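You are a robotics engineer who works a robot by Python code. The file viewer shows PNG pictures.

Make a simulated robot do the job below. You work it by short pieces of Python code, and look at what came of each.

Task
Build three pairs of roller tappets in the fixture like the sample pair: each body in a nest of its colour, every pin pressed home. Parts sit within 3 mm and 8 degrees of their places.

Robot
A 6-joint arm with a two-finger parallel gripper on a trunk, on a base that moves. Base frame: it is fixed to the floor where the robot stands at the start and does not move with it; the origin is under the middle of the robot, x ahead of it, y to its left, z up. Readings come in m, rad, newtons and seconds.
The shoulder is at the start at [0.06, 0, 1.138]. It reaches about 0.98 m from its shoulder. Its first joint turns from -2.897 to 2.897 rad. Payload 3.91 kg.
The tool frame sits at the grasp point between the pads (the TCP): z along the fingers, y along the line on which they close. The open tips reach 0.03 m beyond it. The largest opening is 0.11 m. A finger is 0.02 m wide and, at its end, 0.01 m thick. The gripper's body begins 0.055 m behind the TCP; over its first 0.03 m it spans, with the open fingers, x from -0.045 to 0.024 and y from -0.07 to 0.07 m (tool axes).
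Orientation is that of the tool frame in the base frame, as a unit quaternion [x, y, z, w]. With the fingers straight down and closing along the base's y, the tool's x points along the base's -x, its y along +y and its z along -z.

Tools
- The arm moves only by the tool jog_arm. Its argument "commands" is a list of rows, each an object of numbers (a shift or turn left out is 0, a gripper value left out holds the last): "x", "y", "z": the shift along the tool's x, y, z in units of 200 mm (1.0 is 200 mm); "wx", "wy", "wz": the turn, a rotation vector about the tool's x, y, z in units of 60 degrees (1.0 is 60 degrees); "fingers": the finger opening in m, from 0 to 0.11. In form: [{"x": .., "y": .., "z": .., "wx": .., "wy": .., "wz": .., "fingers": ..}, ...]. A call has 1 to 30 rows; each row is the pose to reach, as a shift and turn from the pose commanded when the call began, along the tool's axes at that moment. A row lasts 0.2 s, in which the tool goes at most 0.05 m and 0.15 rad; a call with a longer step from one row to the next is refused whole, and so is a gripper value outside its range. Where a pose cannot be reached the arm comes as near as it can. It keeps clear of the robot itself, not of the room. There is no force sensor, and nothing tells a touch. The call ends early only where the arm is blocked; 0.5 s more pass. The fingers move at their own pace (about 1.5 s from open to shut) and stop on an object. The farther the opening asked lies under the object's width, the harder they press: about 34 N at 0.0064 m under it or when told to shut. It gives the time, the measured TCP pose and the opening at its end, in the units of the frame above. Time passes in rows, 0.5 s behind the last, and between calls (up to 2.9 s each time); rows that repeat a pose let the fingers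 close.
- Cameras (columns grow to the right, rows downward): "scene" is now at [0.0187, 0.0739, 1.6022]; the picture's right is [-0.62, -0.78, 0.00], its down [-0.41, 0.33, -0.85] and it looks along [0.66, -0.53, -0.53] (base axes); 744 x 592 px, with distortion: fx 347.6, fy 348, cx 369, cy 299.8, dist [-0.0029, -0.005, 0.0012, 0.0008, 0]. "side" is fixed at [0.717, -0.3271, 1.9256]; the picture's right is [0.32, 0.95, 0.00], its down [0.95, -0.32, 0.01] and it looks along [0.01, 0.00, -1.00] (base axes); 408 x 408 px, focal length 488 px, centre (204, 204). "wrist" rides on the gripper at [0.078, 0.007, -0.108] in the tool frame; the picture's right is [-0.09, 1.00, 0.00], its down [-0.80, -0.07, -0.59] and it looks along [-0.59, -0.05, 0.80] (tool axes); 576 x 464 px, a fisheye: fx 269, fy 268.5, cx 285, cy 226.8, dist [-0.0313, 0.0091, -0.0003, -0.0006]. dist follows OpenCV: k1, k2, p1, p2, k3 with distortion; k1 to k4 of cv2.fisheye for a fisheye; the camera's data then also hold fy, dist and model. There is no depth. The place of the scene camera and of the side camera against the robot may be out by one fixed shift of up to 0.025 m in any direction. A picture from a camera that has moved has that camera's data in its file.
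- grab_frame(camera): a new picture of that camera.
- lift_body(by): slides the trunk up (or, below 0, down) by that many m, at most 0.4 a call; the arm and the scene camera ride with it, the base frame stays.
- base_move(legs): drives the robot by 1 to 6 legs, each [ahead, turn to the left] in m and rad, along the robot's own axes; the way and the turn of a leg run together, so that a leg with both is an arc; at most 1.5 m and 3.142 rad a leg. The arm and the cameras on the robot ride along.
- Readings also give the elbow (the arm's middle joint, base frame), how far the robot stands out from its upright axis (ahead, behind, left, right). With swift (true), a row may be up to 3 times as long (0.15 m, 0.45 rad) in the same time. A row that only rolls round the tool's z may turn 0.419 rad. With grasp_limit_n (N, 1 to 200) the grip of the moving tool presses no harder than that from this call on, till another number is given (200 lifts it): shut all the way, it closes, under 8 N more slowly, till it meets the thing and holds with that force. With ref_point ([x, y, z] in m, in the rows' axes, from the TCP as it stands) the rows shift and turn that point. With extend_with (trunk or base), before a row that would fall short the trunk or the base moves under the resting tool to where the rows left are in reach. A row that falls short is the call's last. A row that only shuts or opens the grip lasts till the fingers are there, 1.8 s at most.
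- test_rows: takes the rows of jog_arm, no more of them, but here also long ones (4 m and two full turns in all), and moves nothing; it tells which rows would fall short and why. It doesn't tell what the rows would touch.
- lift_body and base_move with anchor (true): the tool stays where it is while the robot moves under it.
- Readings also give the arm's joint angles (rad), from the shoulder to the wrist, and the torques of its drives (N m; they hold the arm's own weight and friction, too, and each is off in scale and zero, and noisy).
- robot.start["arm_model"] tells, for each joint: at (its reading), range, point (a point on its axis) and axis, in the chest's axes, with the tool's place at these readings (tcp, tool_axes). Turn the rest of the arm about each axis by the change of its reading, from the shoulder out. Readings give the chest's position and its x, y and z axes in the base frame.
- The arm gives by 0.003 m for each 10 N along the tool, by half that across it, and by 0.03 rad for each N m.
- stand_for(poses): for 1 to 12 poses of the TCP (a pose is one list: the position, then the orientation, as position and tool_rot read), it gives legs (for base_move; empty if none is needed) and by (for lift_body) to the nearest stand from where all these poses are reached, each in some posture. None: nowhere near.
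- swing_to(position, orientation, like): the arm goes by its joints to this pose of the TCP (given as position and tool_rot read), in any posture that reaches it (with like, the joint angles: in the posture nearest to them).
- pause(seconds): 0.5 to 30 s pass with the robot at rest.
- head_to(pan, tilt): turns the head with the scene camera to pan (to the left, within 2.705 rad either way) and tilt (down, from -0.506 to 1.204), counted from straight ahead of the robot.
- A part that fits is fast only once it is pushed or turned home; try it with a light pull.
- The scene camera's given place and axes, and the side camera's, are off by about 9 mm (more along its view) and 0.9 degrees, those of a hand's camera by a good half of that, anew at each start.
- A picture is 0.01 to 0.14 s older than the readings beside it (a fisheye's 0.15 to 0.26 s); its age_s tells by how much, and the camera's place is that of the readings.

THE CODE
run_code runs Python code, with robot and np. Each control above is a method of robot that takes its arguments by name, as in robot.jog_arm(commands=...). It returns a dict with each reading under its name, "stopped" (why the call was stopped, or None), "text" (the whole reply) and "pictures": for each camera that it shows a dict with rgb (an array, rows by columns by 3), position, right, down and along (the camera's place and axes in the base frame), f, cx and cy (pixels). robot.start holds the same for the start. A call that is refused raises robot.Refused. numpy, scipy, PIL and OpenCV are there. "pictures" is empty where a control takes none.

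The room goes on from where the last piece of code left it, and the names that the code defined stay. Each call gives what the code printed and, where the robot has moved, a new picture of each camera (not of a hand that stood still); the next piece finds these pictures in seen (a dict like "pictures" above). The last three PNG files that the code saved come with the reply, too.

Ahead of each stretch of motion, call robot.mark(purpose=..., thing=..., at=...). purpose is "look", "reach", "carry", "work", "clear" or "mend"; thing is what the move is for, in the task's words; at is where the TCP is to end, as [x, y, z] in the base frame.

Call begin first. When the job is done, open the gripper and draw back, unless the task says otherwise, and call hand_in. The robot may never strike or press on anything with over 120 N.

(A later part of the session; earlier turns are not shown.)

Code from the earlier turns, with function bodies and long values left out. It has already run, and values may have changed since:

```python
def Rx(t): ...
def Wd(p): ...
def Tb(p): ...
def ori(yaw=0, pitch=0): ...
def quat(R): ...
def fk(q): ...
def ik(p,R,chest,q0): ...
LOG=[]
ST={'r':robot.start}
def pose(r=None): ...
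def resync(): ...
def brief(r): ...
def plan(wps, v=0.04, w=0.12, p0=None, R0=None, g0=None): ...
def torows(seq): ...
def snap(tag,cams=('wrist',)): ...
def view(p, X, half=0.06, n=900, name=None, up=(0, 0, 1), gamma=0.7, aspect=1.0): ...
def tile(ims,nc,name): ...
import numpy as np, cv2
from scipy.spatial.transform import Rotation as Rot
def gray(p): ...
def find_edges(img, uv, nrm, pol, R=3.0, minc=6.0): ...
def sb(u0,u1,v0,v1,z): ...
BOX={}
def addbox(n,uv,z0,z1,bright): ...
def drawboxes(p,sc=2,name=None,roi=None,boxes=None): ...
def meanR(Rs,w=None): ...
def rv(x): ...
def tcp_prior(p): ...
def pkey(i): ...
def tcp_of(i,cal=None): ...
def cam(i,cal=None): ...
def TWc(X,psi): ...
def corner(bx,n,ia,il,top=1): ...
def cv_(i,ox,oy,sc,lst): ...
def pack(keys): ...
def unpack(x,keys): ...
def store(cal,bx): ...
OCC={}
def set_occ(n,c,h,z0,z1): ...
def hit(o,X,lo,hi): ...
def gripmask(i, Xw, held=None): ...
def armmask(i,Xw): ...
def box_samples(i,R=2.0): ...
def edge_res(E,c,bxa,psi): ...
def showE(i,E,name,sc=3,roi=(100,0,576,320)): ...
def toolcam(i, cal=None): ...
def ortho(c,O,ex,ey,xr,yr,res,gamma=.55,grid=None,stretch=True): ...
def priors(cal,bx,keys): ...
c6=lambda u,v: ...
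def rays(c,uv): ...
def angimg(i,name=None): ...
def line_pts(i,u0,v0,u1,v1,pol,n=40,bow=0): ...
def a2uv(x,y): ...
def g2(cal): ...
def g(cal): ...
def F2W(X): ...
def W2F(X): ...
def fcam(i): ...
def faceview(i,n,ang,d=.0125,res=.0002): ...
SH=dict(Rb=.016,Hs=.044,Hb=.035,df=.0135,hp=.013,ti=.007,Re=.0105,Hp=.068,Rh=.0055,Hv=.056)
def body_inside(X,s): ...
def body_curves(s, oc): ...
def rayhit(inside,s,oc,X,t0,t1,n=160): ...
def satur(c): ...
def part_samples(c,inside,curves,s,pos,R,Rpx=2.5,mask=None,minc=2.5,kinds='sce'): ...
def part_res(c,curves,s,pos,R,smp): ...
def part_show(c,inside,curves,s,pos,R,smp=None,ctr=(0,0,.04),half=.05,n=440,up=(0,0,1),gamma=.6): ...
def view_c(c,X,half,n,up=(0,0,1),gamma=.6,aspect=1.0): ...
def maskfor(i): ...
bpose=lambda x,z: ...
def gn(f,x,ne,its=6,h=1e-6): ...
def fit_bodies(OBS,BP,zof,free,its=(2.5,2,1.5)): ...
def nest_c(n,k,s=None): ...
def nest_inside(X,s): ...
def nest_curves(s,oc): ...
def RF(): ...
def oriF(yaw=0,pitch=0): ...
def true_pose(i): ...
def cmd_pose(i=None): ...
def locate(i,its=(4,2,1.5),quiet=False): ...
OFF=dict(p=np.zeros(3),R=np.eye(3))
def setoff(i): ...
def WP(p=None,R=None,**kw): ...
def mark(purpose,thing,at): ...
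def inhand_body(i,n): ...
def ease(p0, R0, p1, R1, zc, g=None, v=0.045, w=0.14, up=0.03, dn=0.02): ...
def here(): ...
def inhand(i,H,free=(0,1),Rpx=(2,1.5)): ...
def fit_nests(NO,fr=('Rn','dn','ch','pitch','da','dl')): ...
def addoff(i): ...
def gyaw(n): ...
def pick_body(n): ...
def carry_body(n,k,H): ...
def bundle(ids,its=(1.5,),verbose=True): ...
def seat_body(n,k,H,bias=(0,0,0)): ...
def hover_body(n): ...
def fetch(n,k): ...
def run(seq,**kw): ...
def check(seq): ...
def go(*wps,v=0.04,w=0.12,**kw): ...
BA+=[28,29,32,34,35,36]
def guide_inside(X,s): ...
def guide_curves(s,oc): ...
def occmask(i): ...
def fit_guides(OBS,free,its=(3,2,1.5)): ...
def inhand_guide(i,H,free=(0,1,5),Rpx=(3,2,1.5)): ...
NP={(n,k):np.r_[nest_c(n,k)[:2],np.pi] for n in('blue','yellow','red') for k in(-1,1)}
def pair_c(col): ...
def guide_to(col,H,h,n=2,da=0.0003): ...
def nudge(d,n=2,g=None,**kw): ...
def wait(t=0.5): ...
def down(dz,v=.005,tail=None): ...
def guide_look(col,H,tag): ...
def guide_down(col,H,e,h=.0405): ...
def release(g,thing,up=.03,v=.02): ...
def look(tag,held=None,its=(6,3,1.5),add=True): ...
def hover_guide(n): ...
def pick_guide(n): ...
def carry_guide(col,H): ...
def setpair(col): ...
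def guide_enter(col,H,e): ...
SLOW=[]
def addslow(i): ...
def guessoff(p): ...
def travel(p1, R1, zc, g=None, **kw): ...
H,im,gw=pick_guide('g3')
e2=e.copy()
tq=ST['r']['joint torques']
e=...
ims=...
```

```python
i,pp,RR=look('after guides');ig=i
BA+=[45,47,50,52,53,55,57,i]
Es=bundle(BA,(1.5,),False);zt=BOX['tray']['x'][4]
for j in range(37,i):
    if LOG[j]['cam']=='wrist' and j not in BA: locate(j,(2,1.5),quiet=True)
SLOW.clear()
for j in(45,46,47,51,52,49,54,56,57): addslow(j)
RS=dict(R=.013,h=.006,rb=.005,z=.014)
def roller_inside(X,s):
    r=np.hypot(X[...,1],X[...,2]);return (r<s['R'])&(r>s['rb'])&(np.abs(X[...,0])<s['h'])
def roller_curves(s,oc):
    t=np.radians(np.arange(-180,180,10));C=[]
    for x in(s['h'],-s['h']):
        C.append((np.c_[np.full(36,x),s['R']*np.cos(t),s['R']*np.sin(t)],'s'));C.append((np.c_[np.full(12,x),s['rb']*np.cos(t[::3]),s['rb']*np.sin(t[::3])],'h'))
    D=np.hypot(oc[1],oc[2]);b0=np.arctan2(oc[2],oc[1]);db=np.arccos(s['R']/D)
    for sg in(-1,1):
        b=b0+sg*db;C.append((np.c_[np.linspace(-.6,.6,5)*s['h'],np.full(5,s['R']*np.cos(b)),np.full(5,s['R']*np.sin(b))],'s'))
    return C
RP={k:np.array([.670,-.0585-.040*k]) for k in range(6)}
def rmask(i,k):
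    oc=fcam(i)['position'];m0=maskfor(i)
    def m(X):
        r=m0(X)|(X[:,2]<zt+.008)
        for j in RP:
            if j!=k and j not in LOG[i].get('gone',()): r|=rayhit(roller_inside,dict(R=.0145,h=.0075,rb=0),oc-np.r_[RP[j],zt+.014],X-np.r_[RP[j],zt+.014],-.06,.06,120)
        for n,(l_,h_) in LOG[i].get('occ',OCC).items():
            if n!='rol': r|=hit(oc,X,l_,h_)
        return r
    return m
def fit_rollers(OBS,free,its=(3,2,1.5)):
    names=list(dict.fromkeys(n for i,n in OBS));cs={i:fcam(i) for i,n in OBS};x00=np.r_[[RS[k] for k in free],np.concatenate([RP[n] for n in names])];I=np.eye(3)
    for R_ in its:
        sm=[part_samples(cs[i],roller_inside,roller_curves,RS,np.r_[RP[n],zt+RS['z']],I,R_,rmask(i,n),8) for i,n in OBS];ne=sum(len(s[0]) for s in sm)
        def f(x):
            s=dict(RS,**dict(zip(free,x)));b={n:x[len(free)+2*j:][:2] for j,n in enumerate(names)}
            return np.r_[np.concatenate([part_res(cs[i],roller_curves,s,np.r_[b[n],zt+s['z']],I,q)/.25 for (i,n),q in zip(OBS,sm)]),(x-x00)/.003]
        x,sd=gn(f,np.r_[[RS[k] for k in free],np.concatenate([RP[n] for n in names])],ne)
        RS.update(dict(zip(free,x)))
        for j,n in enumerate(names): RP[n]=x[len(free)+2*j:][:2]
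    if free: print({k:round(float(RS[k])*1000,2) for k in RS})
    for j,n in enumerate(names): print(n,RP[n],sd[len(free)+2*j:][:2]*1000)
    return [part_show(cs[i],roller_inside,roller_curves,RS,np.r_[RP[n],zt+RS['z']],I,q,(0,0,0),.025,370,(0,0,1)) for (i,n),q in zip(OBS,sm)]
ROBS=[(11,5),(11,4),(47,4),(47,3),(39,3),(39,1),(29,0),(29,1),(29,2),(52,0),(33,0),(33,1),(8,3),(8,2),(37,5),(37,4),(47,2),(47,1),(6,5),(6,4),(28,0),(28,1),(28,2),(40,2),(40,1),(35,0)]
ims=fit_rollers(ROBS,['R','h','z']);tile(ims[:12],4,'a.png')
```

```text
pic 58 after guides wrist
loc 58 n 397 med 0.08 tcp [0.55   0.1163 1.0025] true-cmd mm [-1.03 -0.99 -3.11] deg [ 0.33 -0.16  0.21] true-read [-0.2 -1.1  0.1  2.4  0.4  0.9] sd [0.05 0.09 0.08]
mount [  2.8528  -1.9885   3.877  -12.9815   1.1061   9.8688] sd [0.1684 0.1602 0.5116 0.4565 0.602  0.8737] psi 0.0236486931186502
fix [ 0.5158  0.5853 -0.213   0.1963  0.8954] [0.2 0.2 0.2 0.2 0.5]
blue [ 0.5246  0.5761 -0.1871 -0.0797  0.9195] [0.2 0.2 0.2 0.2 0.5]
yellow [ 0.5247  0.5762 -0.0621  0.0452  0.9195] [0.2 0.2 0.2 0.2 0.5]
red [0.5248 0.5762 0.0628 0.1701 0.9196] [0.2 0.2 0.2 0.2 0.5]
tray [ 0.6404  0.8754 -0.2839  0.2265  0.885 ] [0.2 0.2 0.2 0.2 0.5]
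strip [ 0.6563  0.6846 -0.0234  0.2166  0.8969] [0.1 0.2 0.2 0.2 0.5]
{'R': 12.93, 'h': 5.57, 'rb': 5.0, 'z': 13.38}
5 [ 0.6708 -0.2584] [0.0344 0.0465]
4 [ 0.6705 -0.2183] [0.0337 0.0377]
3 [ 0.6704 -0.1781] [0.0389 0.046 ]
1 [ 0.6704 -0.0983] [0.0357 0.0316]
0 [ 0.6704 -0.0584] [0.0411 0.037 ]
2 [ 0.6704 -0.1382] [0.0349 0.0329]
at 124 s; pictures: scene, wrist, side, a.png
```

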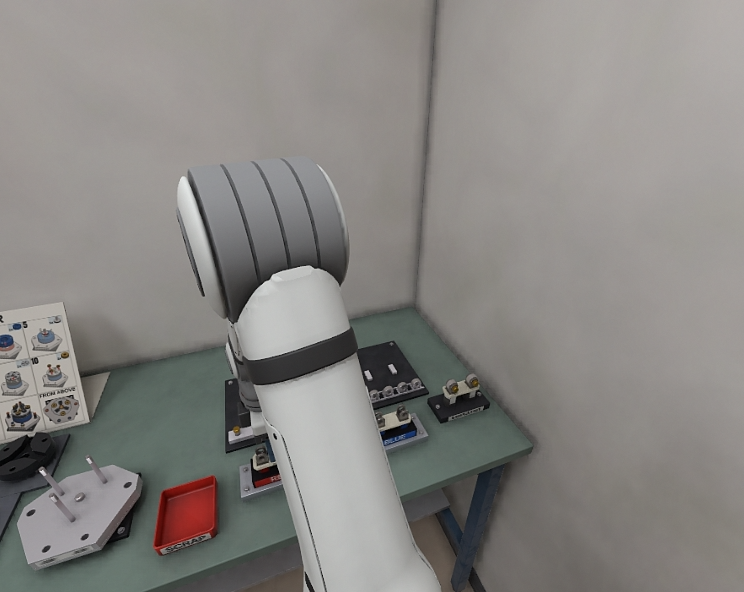

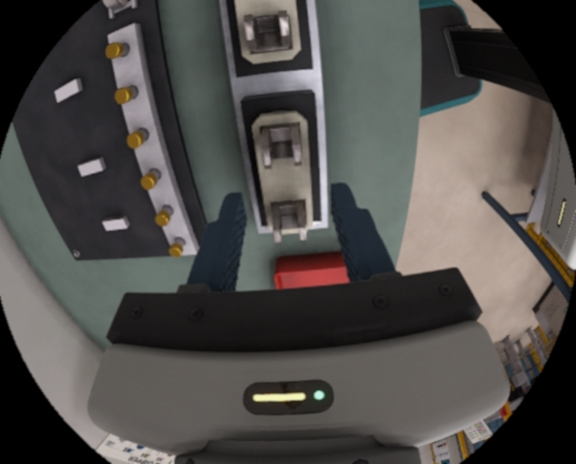

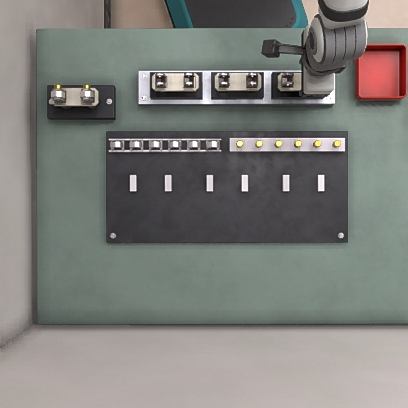

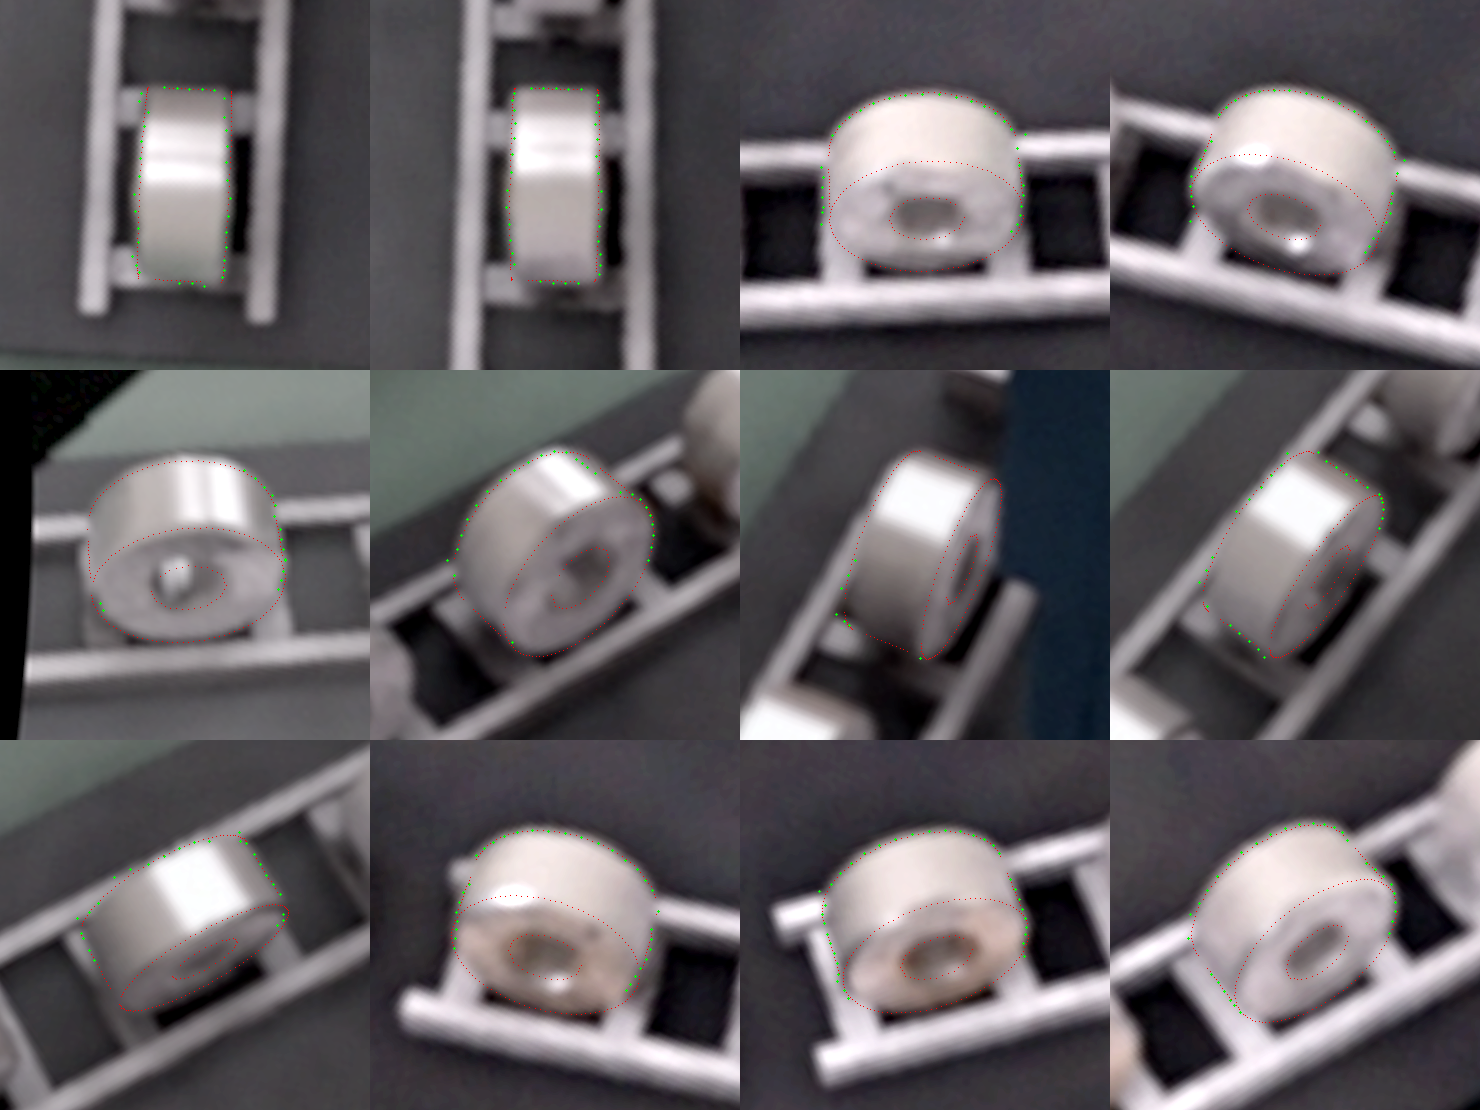

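```python
zf=BOX['fix']['x'][4]
def fork_mask(i,key):
    oc=fcam(i)['position'];m0=maskfor(i)
    def m(X):
        r=m0(X)|(X[:,2]<zf+.051)
        for k2 in NP:
            if k2!=key: c=NP[k2];r|=hit(oc,X,np.r_[c[:2]-.013,zf],np.r_[c[:2]+.013,zf+.077])
        return r
    return m
def fit_forks(OBS,free=(),its=(2.5,1.5,1.5),yaw=False):
    names=list(dict.fromkeys(n for i,n in OBS));cs={i:fcam(i) for i,n in OBS};free=list(free);x00=np.r_[[SH[k] for k in free],np.concatenate([np.r_[NP[n][:2],np.pi] for n in names])]
    for R_ in its:
        sm=[part_samples(cs[i],body_inside,body_curves,SH,*bpose(NP[n],zf),R_,fork_mask(i,n),5) for i,n in OBS];ne=sum(len(s[0]) for s in sm)
        def f(x):
            s=dict(SH,**dict(zip(free,x)));b={n:x[len(free)+3*j:][:3] for j,n in enumerate(names)}
            return np.r_[np.concatenate([part_res(cs[i],body_curves,s,*bpose(b[n],zf),q)/.3 for (i,n),q in zip(OBS,sm)]),(x-x00)/np.r_[[.002]*len(free),[.001,.001,.02]*len(names)]]
        x,sd=gn(f,np.r_[[SH[k] for k in free],np.concatenate([NP[n] for n in names])],ne)
        SH.update(dict(zip(free,x)))
        for j,n in enumerate(names): NP[n]=x[len(free)+3*j:][:3]
    if free: print({k:round(float(SH[k])*1000,2) for k in SH})
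    for j,n in enumerate(names): print(n,NP[n][:2],'vs nest',np.round((NP[n][:2]-nest_c(*n)[:2])*1000,2),round(np.degrees(NP[n][2]),1),np.round(sd[len(free)+3*j:][:3]*[1000,1000,57.3],2))
    return [part_show(cs[i],body_inside,body_curves,SH,*bpose(NP[n],zf),q,(0,0,.062),.025,370,(0,1,0) if abs(cs[i]['position'][0]-.55)<.03 else (0,0,1)) for (i,n),q in zip(OBS,sm)]
FOBS=[(47,('blue',-1)),(47,('blue',1)),(50,('blue',1)),(52,('blue',1)),(52,('yellow',-1)),(52,('yellow',1)),(55,('yellow',1)),(57,('yellow',1)),(58,('yellow',1)),(57,('red',-1)),(58,('red',-1)),(58,('red',1))]
ims=fit_forks(FOBS,['hp','ti','Re','Hp']);tile(ims,4,'a.png')
```

```text
{'Rb': 15.37, 'Hs': 39.92, 'Hb': 31.41, 'df': 13.5, 'hp': 10.61, 'ti': 6.57, 'Re': 10.49, 'Hp': 62.94, 'Rh': 5.5, 'Hv': 56.0}
('blue', -1) [ 0.5508 -0.1612] vs nest [0.49 0.26] 179.5 [0.06 0.24 0.43]
('blue', 1) [ 0.5501 -0.1054] vs nest [-0.2   0.32] 180.0 [0.04 0.13 0.26]
('yellow', -1) [ 0.5506 -0.0368] vs nest [ 0.2  -0.21] 179.4 [0.06 0.25 0.46]
('yellow', 1) [0.5503 0.0189] vs nest [-0.12 -0.32] 180.0 [0.04 0.12 0.23]
('red', -1) [0.5504 0.089 ] vs nest [-0.03  0.57] 180.2 [0.05 0.2  0.29]
('red', 1) [0.5507 0.1441] vs nest [ 0.22 -0.03] 180.0 [0.06 0.33 0.37]
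at 124 s; pictures: a.png
```

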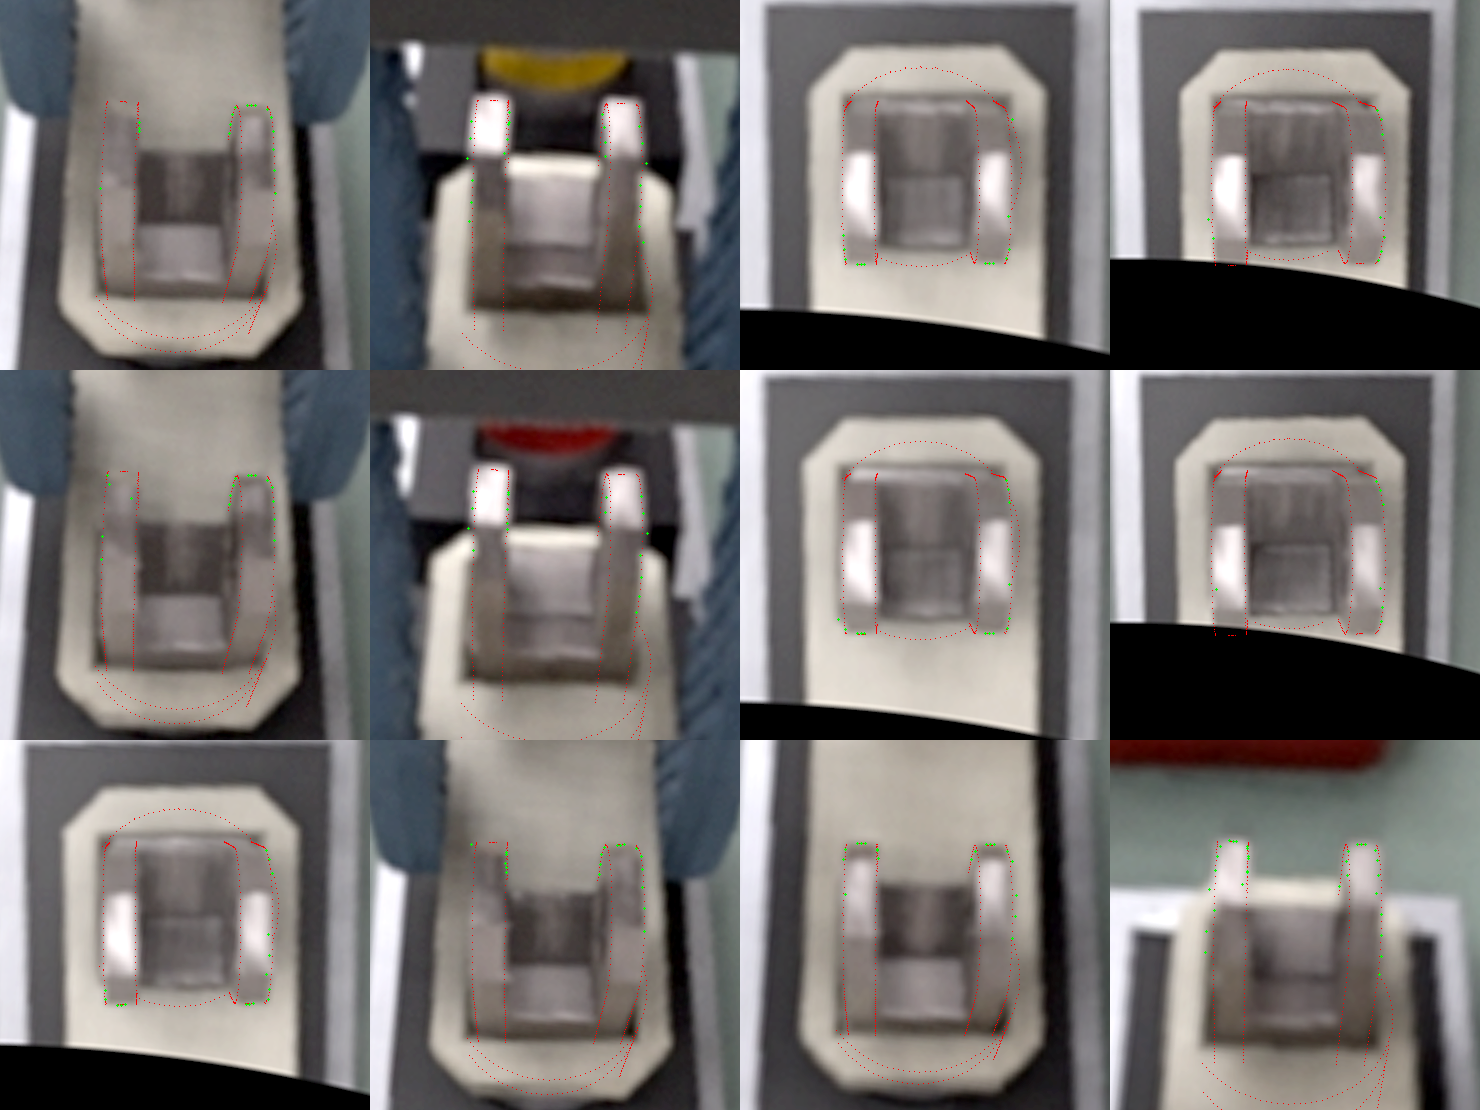

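```python
GONE=[]
RH=(np.array([-.012,-.016,.012]),np.array([.012,.016,.044]))
def roller_tgt(k): return np.r_[RP[k],zt+RS['z']+.0285]
def hover_roller(k):
    tgt=roller_tgt(k);mark('reach','roller',tgt)
    travel(tgt+[0,0,.021],oriF(0),1.025,g=.0305)
    i,pp,RR=look('hover roller %d'%k);LOG[i]['gone']=tuple(GONE);print('tcp - target',(pp-tgt)*1000)
    r0=RP[k].copy();im=fit_rollers([(i,k)],[],(2,1.5))[0];print('shift',(RP[k]-r0)*1000);RP[k]=r0
    return (pp-tgt),im
e,im=hover_roller(0)
i=len(LOG)-1;c=fcam(i)
tile([view_c(c,np.r_[RP[0],zt+.02],.045,740)['rgb'],cv2.resize(im,(740,740))],2,'a.png')
```

```text
t 128.1 tcp(T) [ 0.668  -0.0572  0.9501] err mm [-2.6  1.2  1. ] rot err deg [ 0.13 -0.28 -0.39] grip 0.0308 stopped None q [0.497, 0.724, 0.0, 1.716, -0.005, 0.7, -0.171] tq [-0.31, -31.59, 0.06, -6.44, 0.12, -0.13, -0.02]
pic 59 hover roller 0 wrist
loc 59 n 365 med 0.11 tcp [ 0.6694 -0.0572  0.9492] true-cmd mm [-1.13  1.17  0.09] deg [-0.11 -0.12  0.26] true-read [-0.3 -0.2 -0.3  0.3  2.8 -3.1] sd [0.06 0.06 0.07]
tcp - target [-1.0335  1.2051 22.3009]
0 [ 0.6705 -0.0586] [0.0627 0.0634]
shift [ 0.0934 -0.166 ]
at 129 s; pictures: scene, wrist, side, a.png
```

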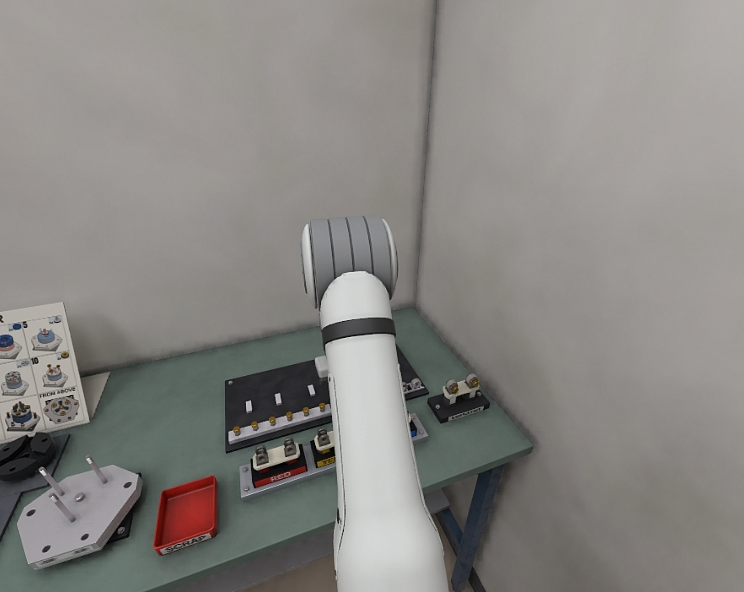

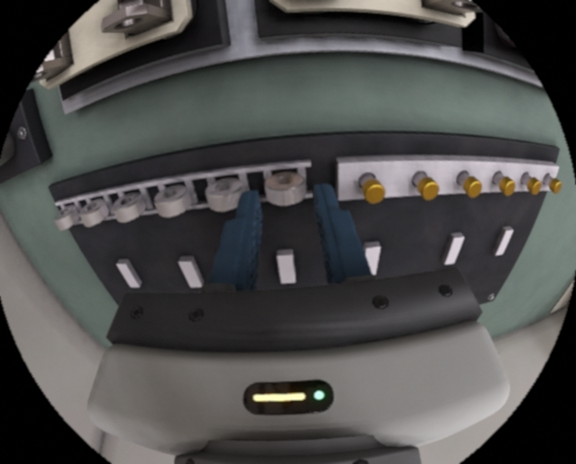

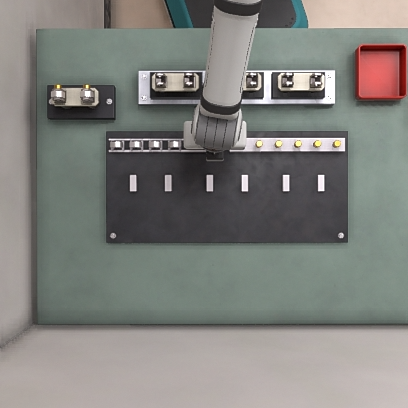

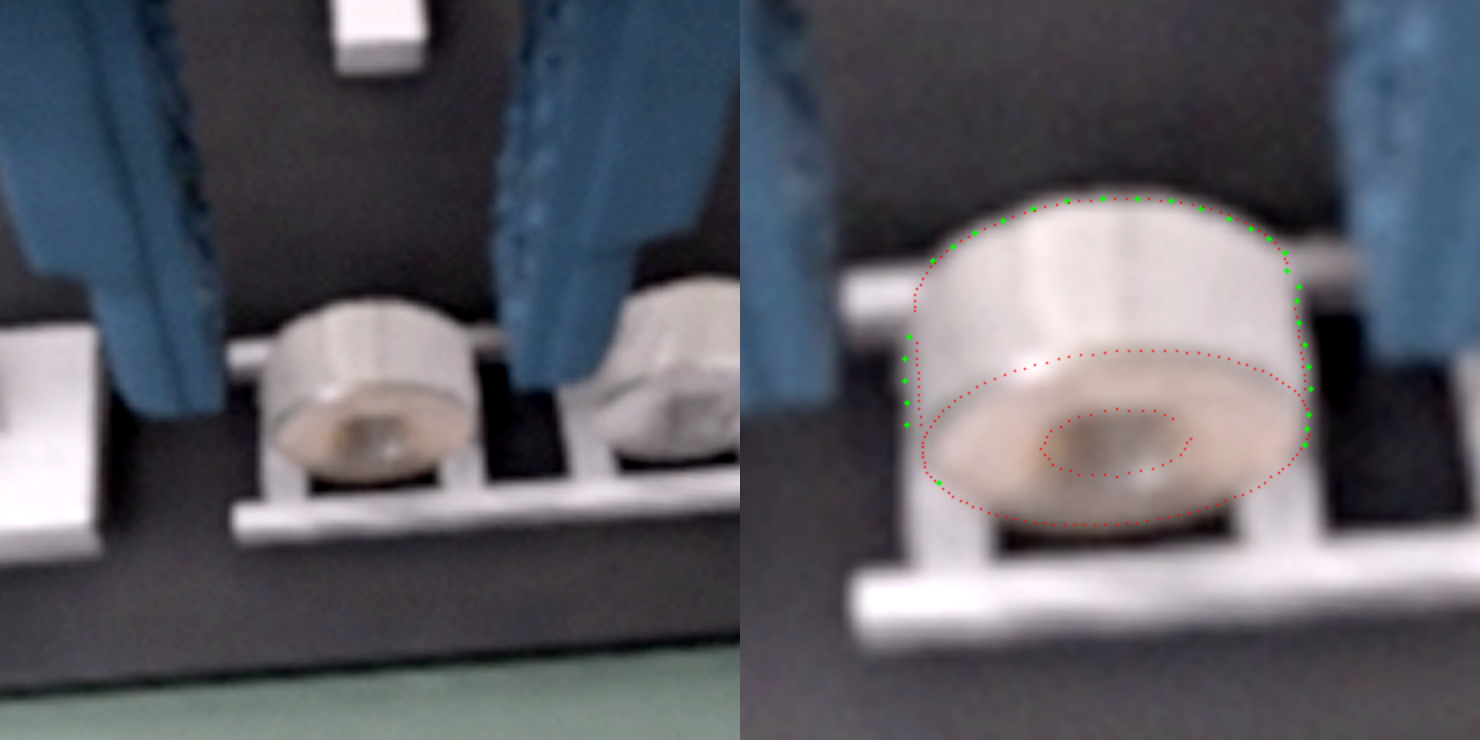

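```python
def T_(p,**k): return dict(p=Tb(F2W(p)[0]),**k)
def inhand_roller(i,pos,free=(0,)):
    c=toolcam(i);pos=pos.copy();h=LOG[i].get('held');LOG[i]['held']=None;t,R=tcp_of(i);free=list(free);Rb=oriF(0).T
    for R_ in(2,1.5):
        q=part_samples(c,roller_inside,roller_curves,RS,pos,Rb,R_,lambda X:np.abs(X[:,1])>.0095,6)
        def f(x):
            d=np.zeros(3);d[free]=x;return np.r_[part_res(c,roller_curves,RS,pos+d,Rb,q)/.25,x/.002]
        x,sd=gn(f,np.zeros(len(free)),len(q[0]));pos[free]+=x
    LOG[i]['held']=h;print('roller in hand',pos*1000,len(q[0]))
    return pos,part_show(c,roller_inside,roller_curves,RS,pos,Rb,q,(0,0,0),.03,740,(0,0,-1))
def pick_roller(k,e):
    pc,Rc=cmd_pose();t=pc-e*[.65,.65,1]+[0,0,.0005];mark('reach','roller',roller_tgt(k))
    r=go(T_(t+[0,0,.015]),T_(t+[0,0,.003],v=.007),T_(t),dict(g=0.0,n=3))
    GONE.append(k);p=snap('closed roller %d'%k);i=len(LOG)-1;p['held']=RH;p['gone']=tuple(GONE);pp,RR=locate(i);addslow(i);setoff(i)
    pos=RR.T@(np.r_[RP[k],zt+RS['z']]-pp);print('predicted',pos*1000);pos[1]=0
    pos2,im=inhand_roller(i,pos);return pos,pos2,im,r['grip_width']
def fork_c(key): return np.r_[NP[key][:2],zf+.064]
def roller_look(key,pos,tag):
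    i,pp,RR=look(tag,RH);e=(pp+RR@pos-fork_c(key));print('roller - seat',e*1000,ST['r']['joint torques'])
    c=fcam(i);im=part_show(c,body_inside,body_curves,SH,*bpose(NP[key],zf),None,(0,0,.07),.035,740)
    return e,[im,part_show(c,roller_inside,roller_curves,RS,pp+RR@pos,np.eye(3),None,(0,0,-.01),.035,740)]
def carry_roller(key,pos):
    seat=fork_c(key)-oriF(0)@pos;mark('carry','roller',seat)
    travel(seat+[0,0,.0235+.003],oriF(0),1.045)
    return roller_look(key,pos,'roller over fork')
pos,pos2,im,gw=pick_roller(0,e)
key=('red',1)
if abs(gw-.0245)<.002:
    e,ims=carry_roller(key,pos);tile(ims+[im],2,'a.png')
else: tile([im],1,'a.png')
```

```text
t 130.7 tcp(T) [ 0.6714 -0.0584  0.927 ] err mm [ 0.2  0.7 -0.3] rot err deg [ 0.02 -0.26 -0.5 ] grip 0.0247 stopped None q [0.499, 0.768, 0.0, 1.705, -0.005, 0.667, -0.173] tq [-0.25, -33.01, 0.15, -5.98, 0.18, 0.04, -0.03]
pic 60 closed roller 0 wrist
loc 60 n 345 med 0.17 tcp [ 0.6715 -0.0588  0.9274] true-cmd mm [0.26 0.34 0.08] deg [-0.1  -0.12  0.18] true-read [-0.3 -0.1  0.7 -0.3  2.4 -3.5] sd [0.06 0.06 0.08]
predicted [ 1.0213  0.4953 28.9951]
roller in hand [ 1.1348  0.     28.9951] 17
t 133.5 tcp(T) [0.5512 0.1448 1.0155] err mm [-0.6 -0.1 -0.9] rot err deg [-0.1  -0.3  -0.54] grip 0.0247 stopped None q [0.089, 0.403, 0.0, 2.082, -0.007, 0.654, 0.239] tq [0.22, -24.6, 0.02, -6.09, 0.21, 0.1, -0.1]
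pic 61 roller over fork wrist
loc 61 n 219 med 0.09 tcp [0.5514 0.1439 1.0148] true-cmd mm [-0.37 -1.01 -1.63] deg [-0.04 -0.41  0.42] true-read [-0.2 -1.3 -0.9 -1.8 -3.   0.4] sd [0.15 0.1  0.15]
roller - seat [-0.1455 -0.3275 26.3598] [-0.31, -23.44, 0.0, -6.24, 0.15, -0.12, -0.01]
at 134 s; pictures: scene, wrist, side, a.png
```

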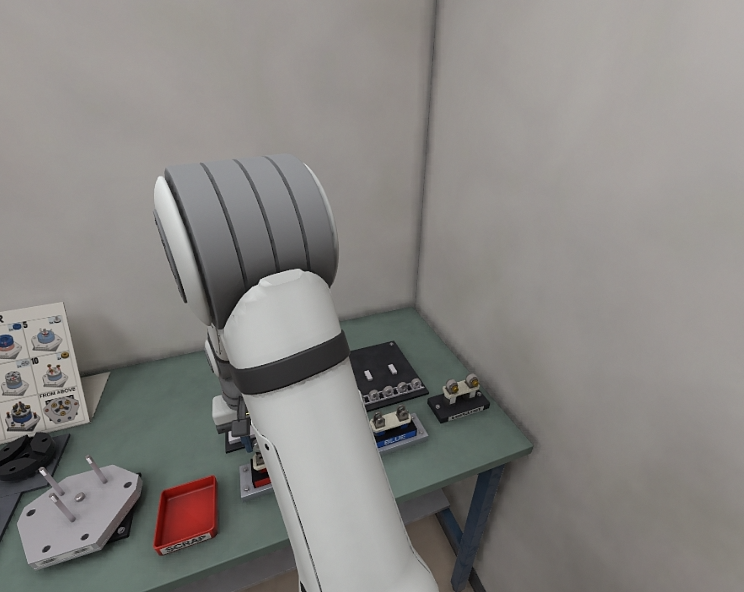

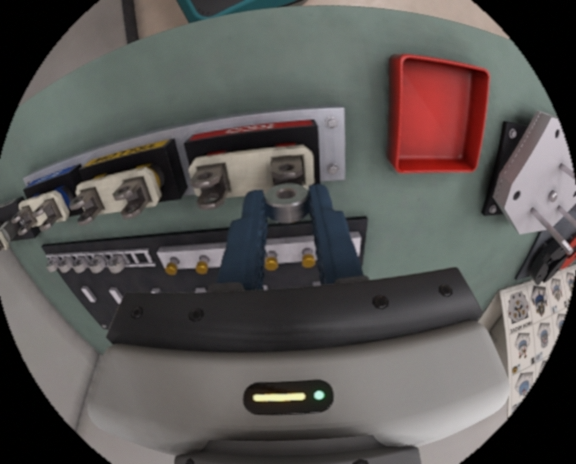

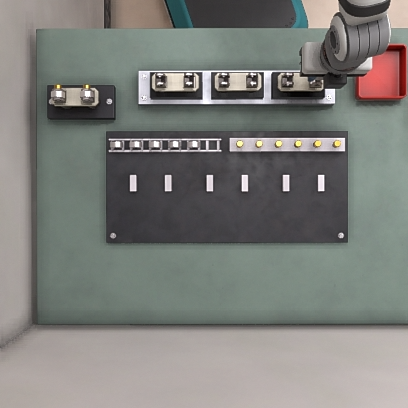

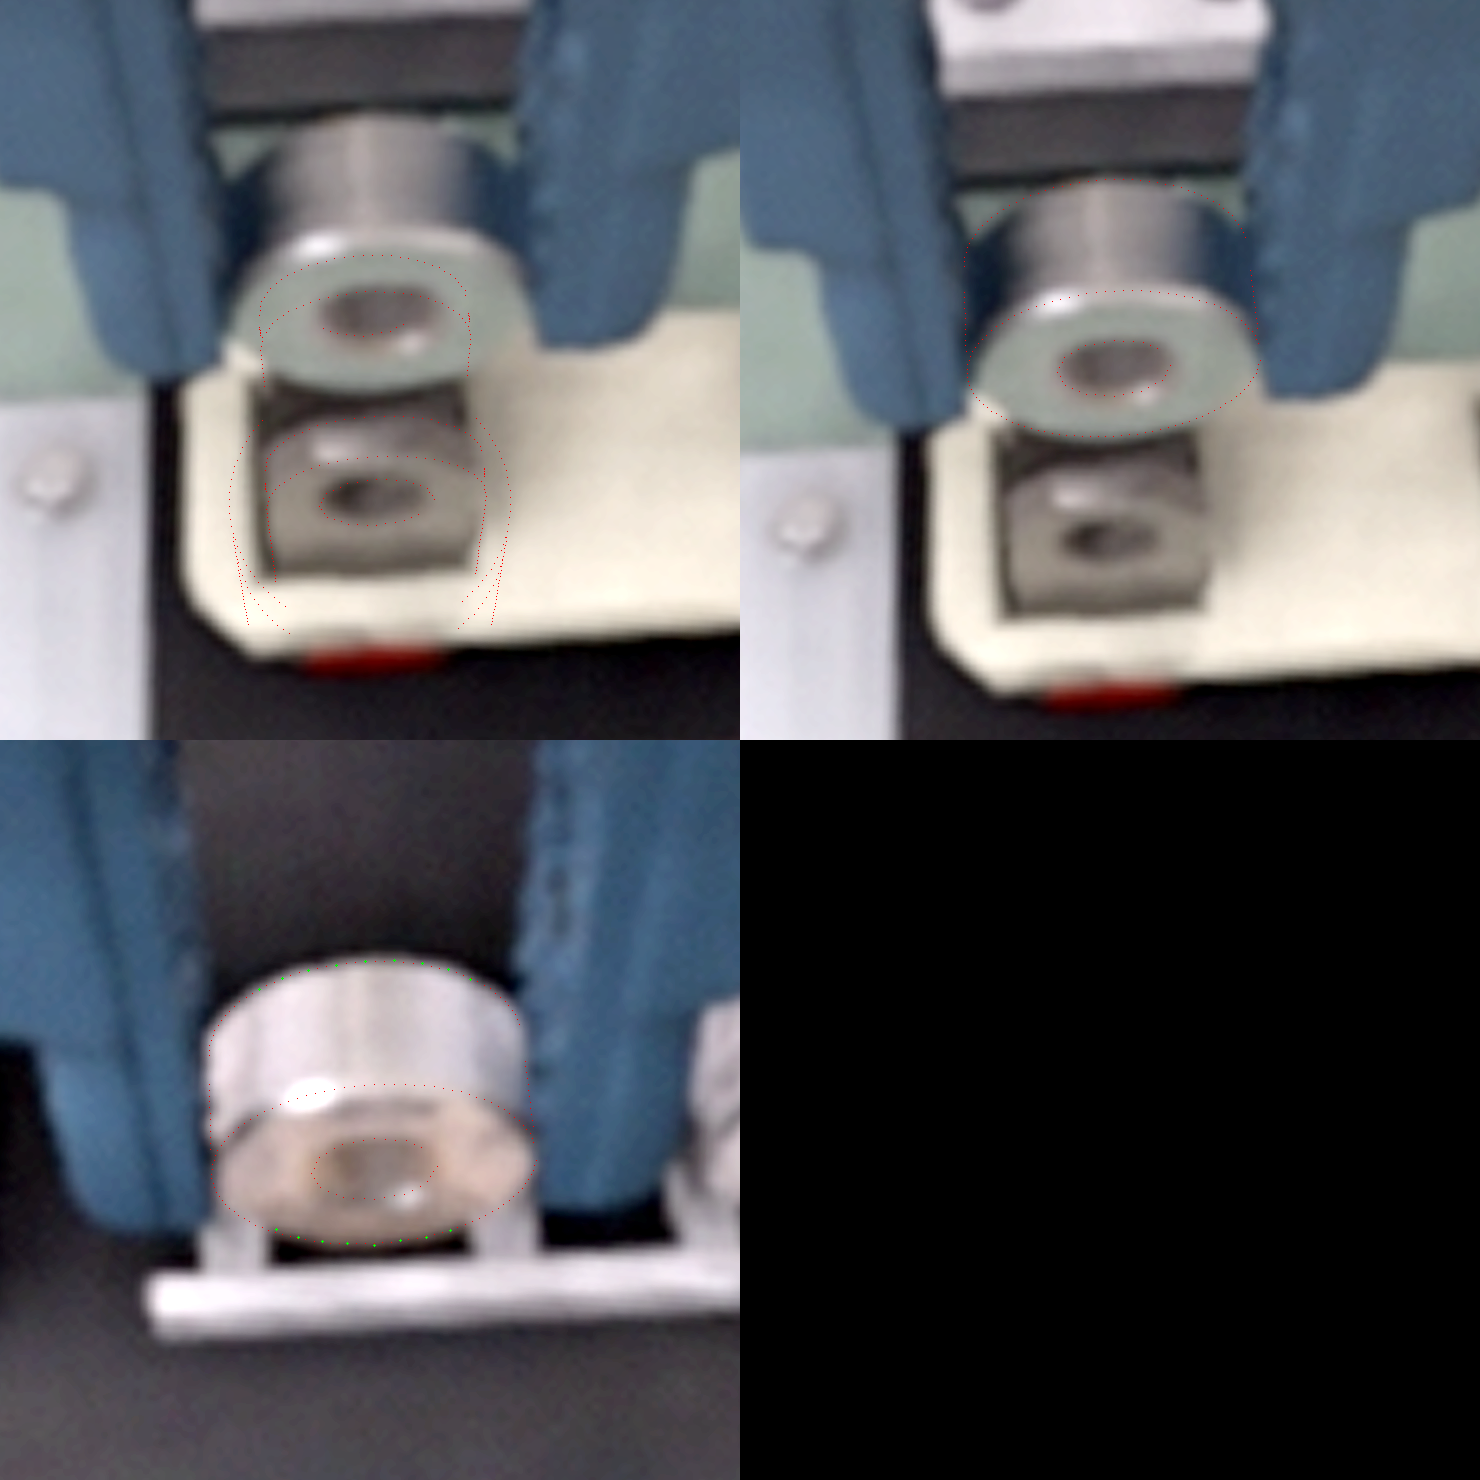

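```python
def roller_enter(key,pos,e,gain=.7):
    pc,Rc=cmd_pose();t=pc-e*[gain,gain,1]+[-.0002,0,0]
    go(T_(t+[0,0,.0245]),T_(t+[0,0,.016],v=.003))
    e,ims=roller_look(key,pos,'roller entering');addslow(len(LOG)-1);return e,ims
def roller_down(key,pos,e,h=0.0):
    pc,Rc=cmd_pose();t=pc-e*[.5,.7,1]+[0,0,h]
    go(T_(t+[0,0,.002],v=.007),T_(t))
    return roller_look(key,pos,'roller seated')
e,ims=roller_enter(key,pos,e)
if e[2]<.0178 and ST['r']['joint torques'][1]<-22.3:
    e,ims=roller_down(key,pos,e)
tile(ims,2,'a.png')
```

```text
t 135.0 tcp(T) [0.5501 0.1433 1.0099] err mm [-1.6 -1.8  3.9] rot err deg [ 0.03 -0.2  -0.43] grip 0.0247 stopped None q [0.086, 0.419, 0.0, 2.082, -0.009, 0.642, 0.244] tq [-1.68, -14.92, 0.03, -4.08, 0.34, -0.71, 0.02]
pic 62 roller entering wrist
loc 62 n 221 med 0.09 tcp [0.5511 0.1451 1.0086] true-cmd mm [-0.59 -0.06  2.54] deg [-0.15 -0.38  0.43] true-read [ 0.5 -0.   0.5 -2.4 -0.6  0.2] sd [0.14 0.1  0.14]
roller - seat [-0.4724  0.7932 20.1766] [-0.49, -23.62, 0.08, -5.78, 0.19, 0.39, -0.07]
at 136 s; pictures: scene, wrist, side, a.png
```

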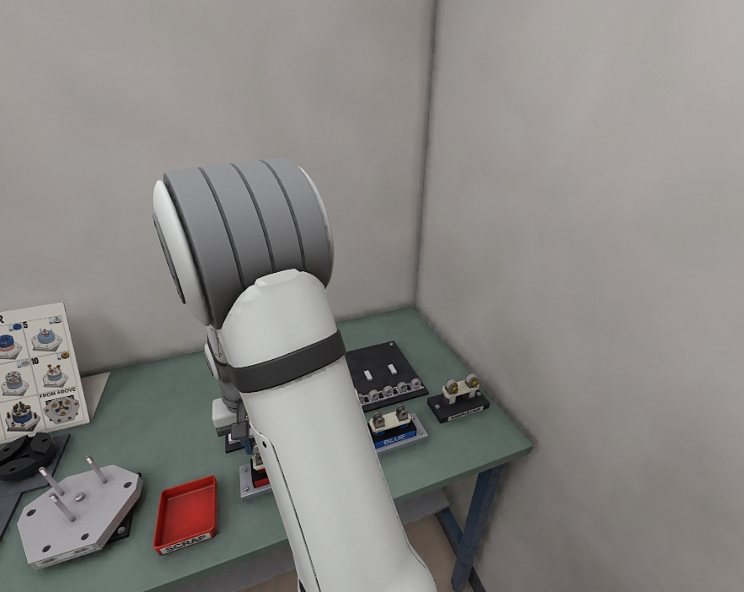

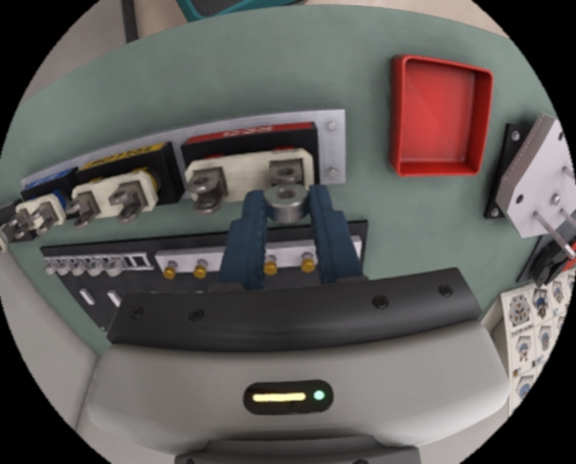

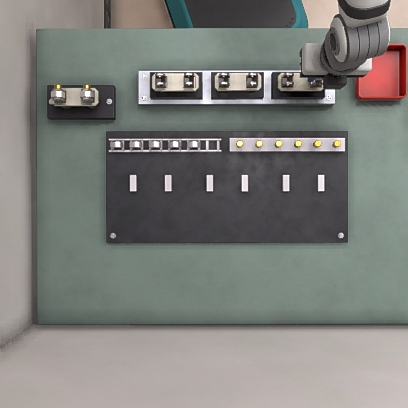

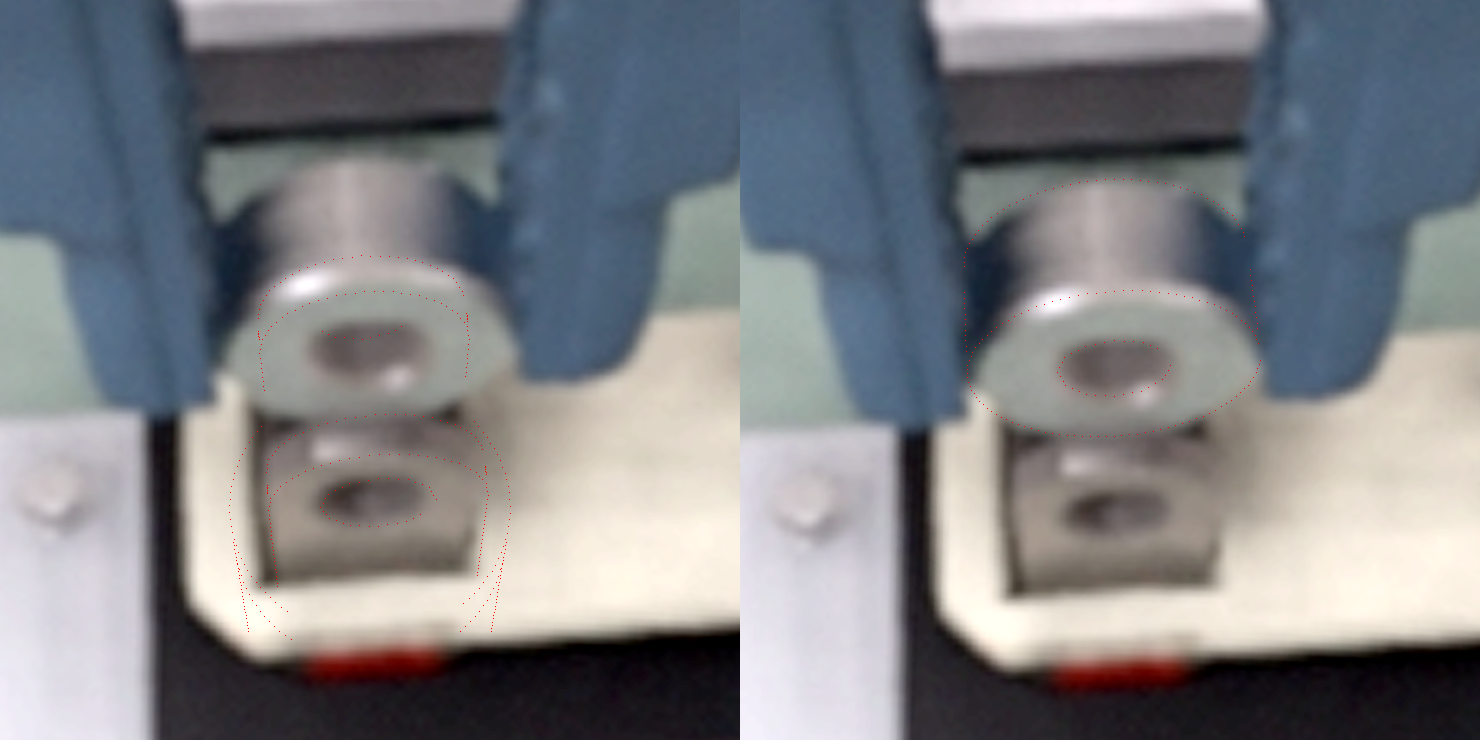

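```python
SLOW.pop();print(ST['r']['text'])
e,ims=roller_look(key,pos,'roller entering 2');tile(ims,2,'a.png')
pos3,im=inhand_roller(len(LOG)-1,pos);print(pos)
```

```text
time: 135.5
position: [0.5677, -0.0388, 1.0085]
tool_rot: [0.16, 0.987, -0.003, 0.001]
grip_width: 0.0247
joint angles: [0.086, 0.421, 0.0, 2.084, -0.009, 0.637, 0.244]
joint torques: [-0.49, -23.62, 0.08, -5.78, 0.19, 0.39, -0.07]
elbow: [0.3189, -0.0164, 1.4892]
trunk travel left (down, up): [-0.563, 0.047]
robot x, y, heading: [0.0628, -0.0007, 0.004]
stands out: [0.556, 0.26, 0.263, 0.263]
chest position: [0.0612, 0.0, 1.1372]
chest axes: [[1.0, 0.0002, 0.0006], [-0.0002, 1.0, 0.0], [-0.0006, 0.0, 1.0]]
head pan, tilt: [-0.674, 0.555]
pic 63 roller entering 2 wrist
loc 63 n 212 med 0.09 tcp [0.5515 0.1457 1.0031] true-cmd mm [-0.21  0.59 -2.97] deg [-0.03 -0.45  0.43] true-read [-0.2 -0.2 -1.5 -1.1 -2.   0.3] sd [0.14 0.09 0.14]
roller - seat [-0.06    1.5005 14.6634] [-0.25, -24.66, 0.01, -5.88, 0.12, 0.27, -0.03]
roller in hand [ 1.0871  0.     28.9951] 11
[0.001 0.    0.029]
at 136 s; pictures: scene, wrist, side, a.png
```

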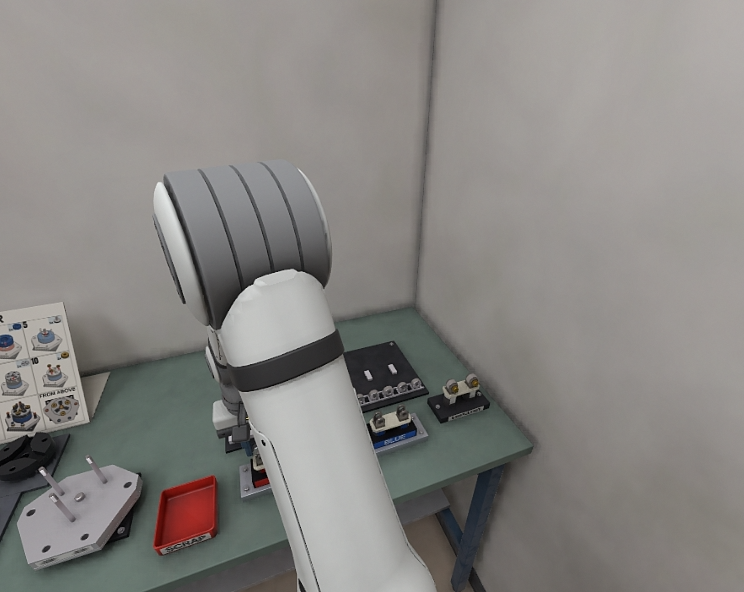

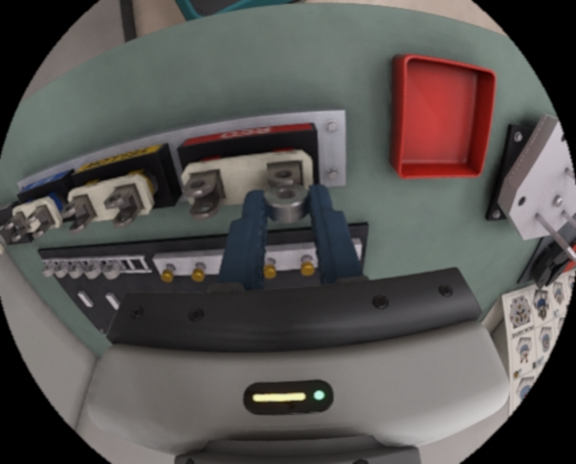

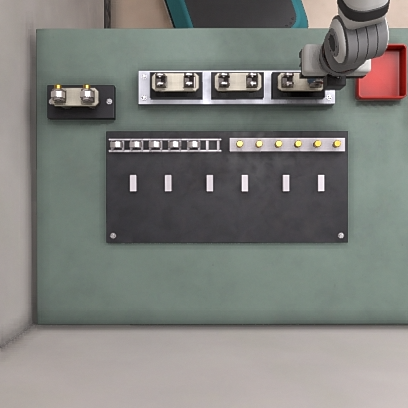

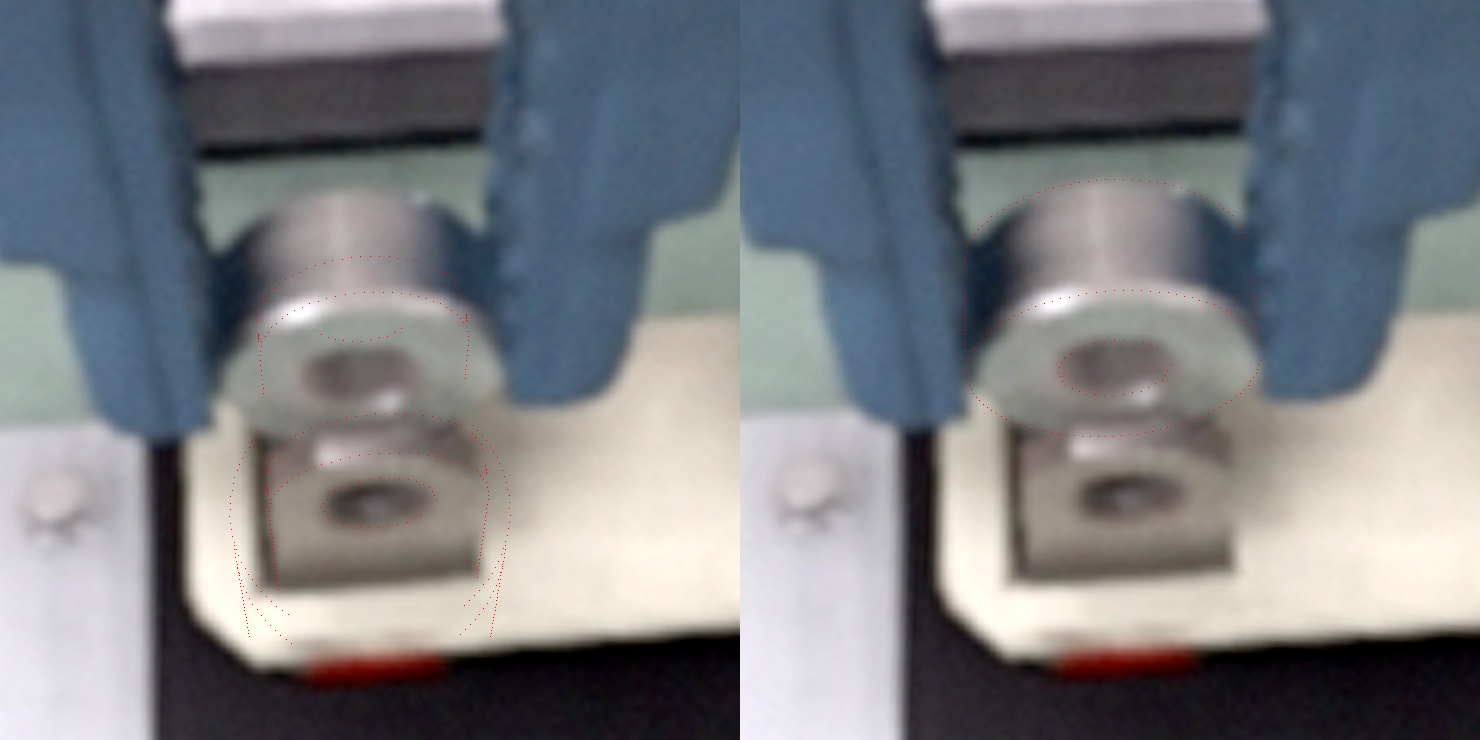

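```python
e[0]-=.0005
e,ims=roller_down(key,pos,e);tile(ims,2,'a.png')
```

```text
t 136.9 tcp(T) [0.5514 0.1424 0.9894] err mm [-0.5 -1.6 -2. ] rot err deg [ 0.01 -0.31 -0.31] grip 0.0247 stopped None q [0.089, 0.456, 0.0, 2.094, -0.007, 0.59, 0.239] tq [0.22, -24.59, 0.1, -5.45, 0.2, 0.24, -0.1]
pic 64 roller seated wrist
loc 64 n 181 med 0.09 tcp [0.5518 0.144  0.9889] true-cmd mm [-0.19 -0.04 -2.5 ] deg [ 0.04 -0.49  0.44] true-read [ 0.4  0.7 -0.4  0.3 -3.2  1.7] sd [0.17 0.09 0.17]
roller - seat [ 0.2585 -0.1442  0.4643] [-0.21, -24.67, 0.05, -5.51, 0.15, 0.16, -0.04]
at 137 s; pictures: scene, wrist, side, a.png
```

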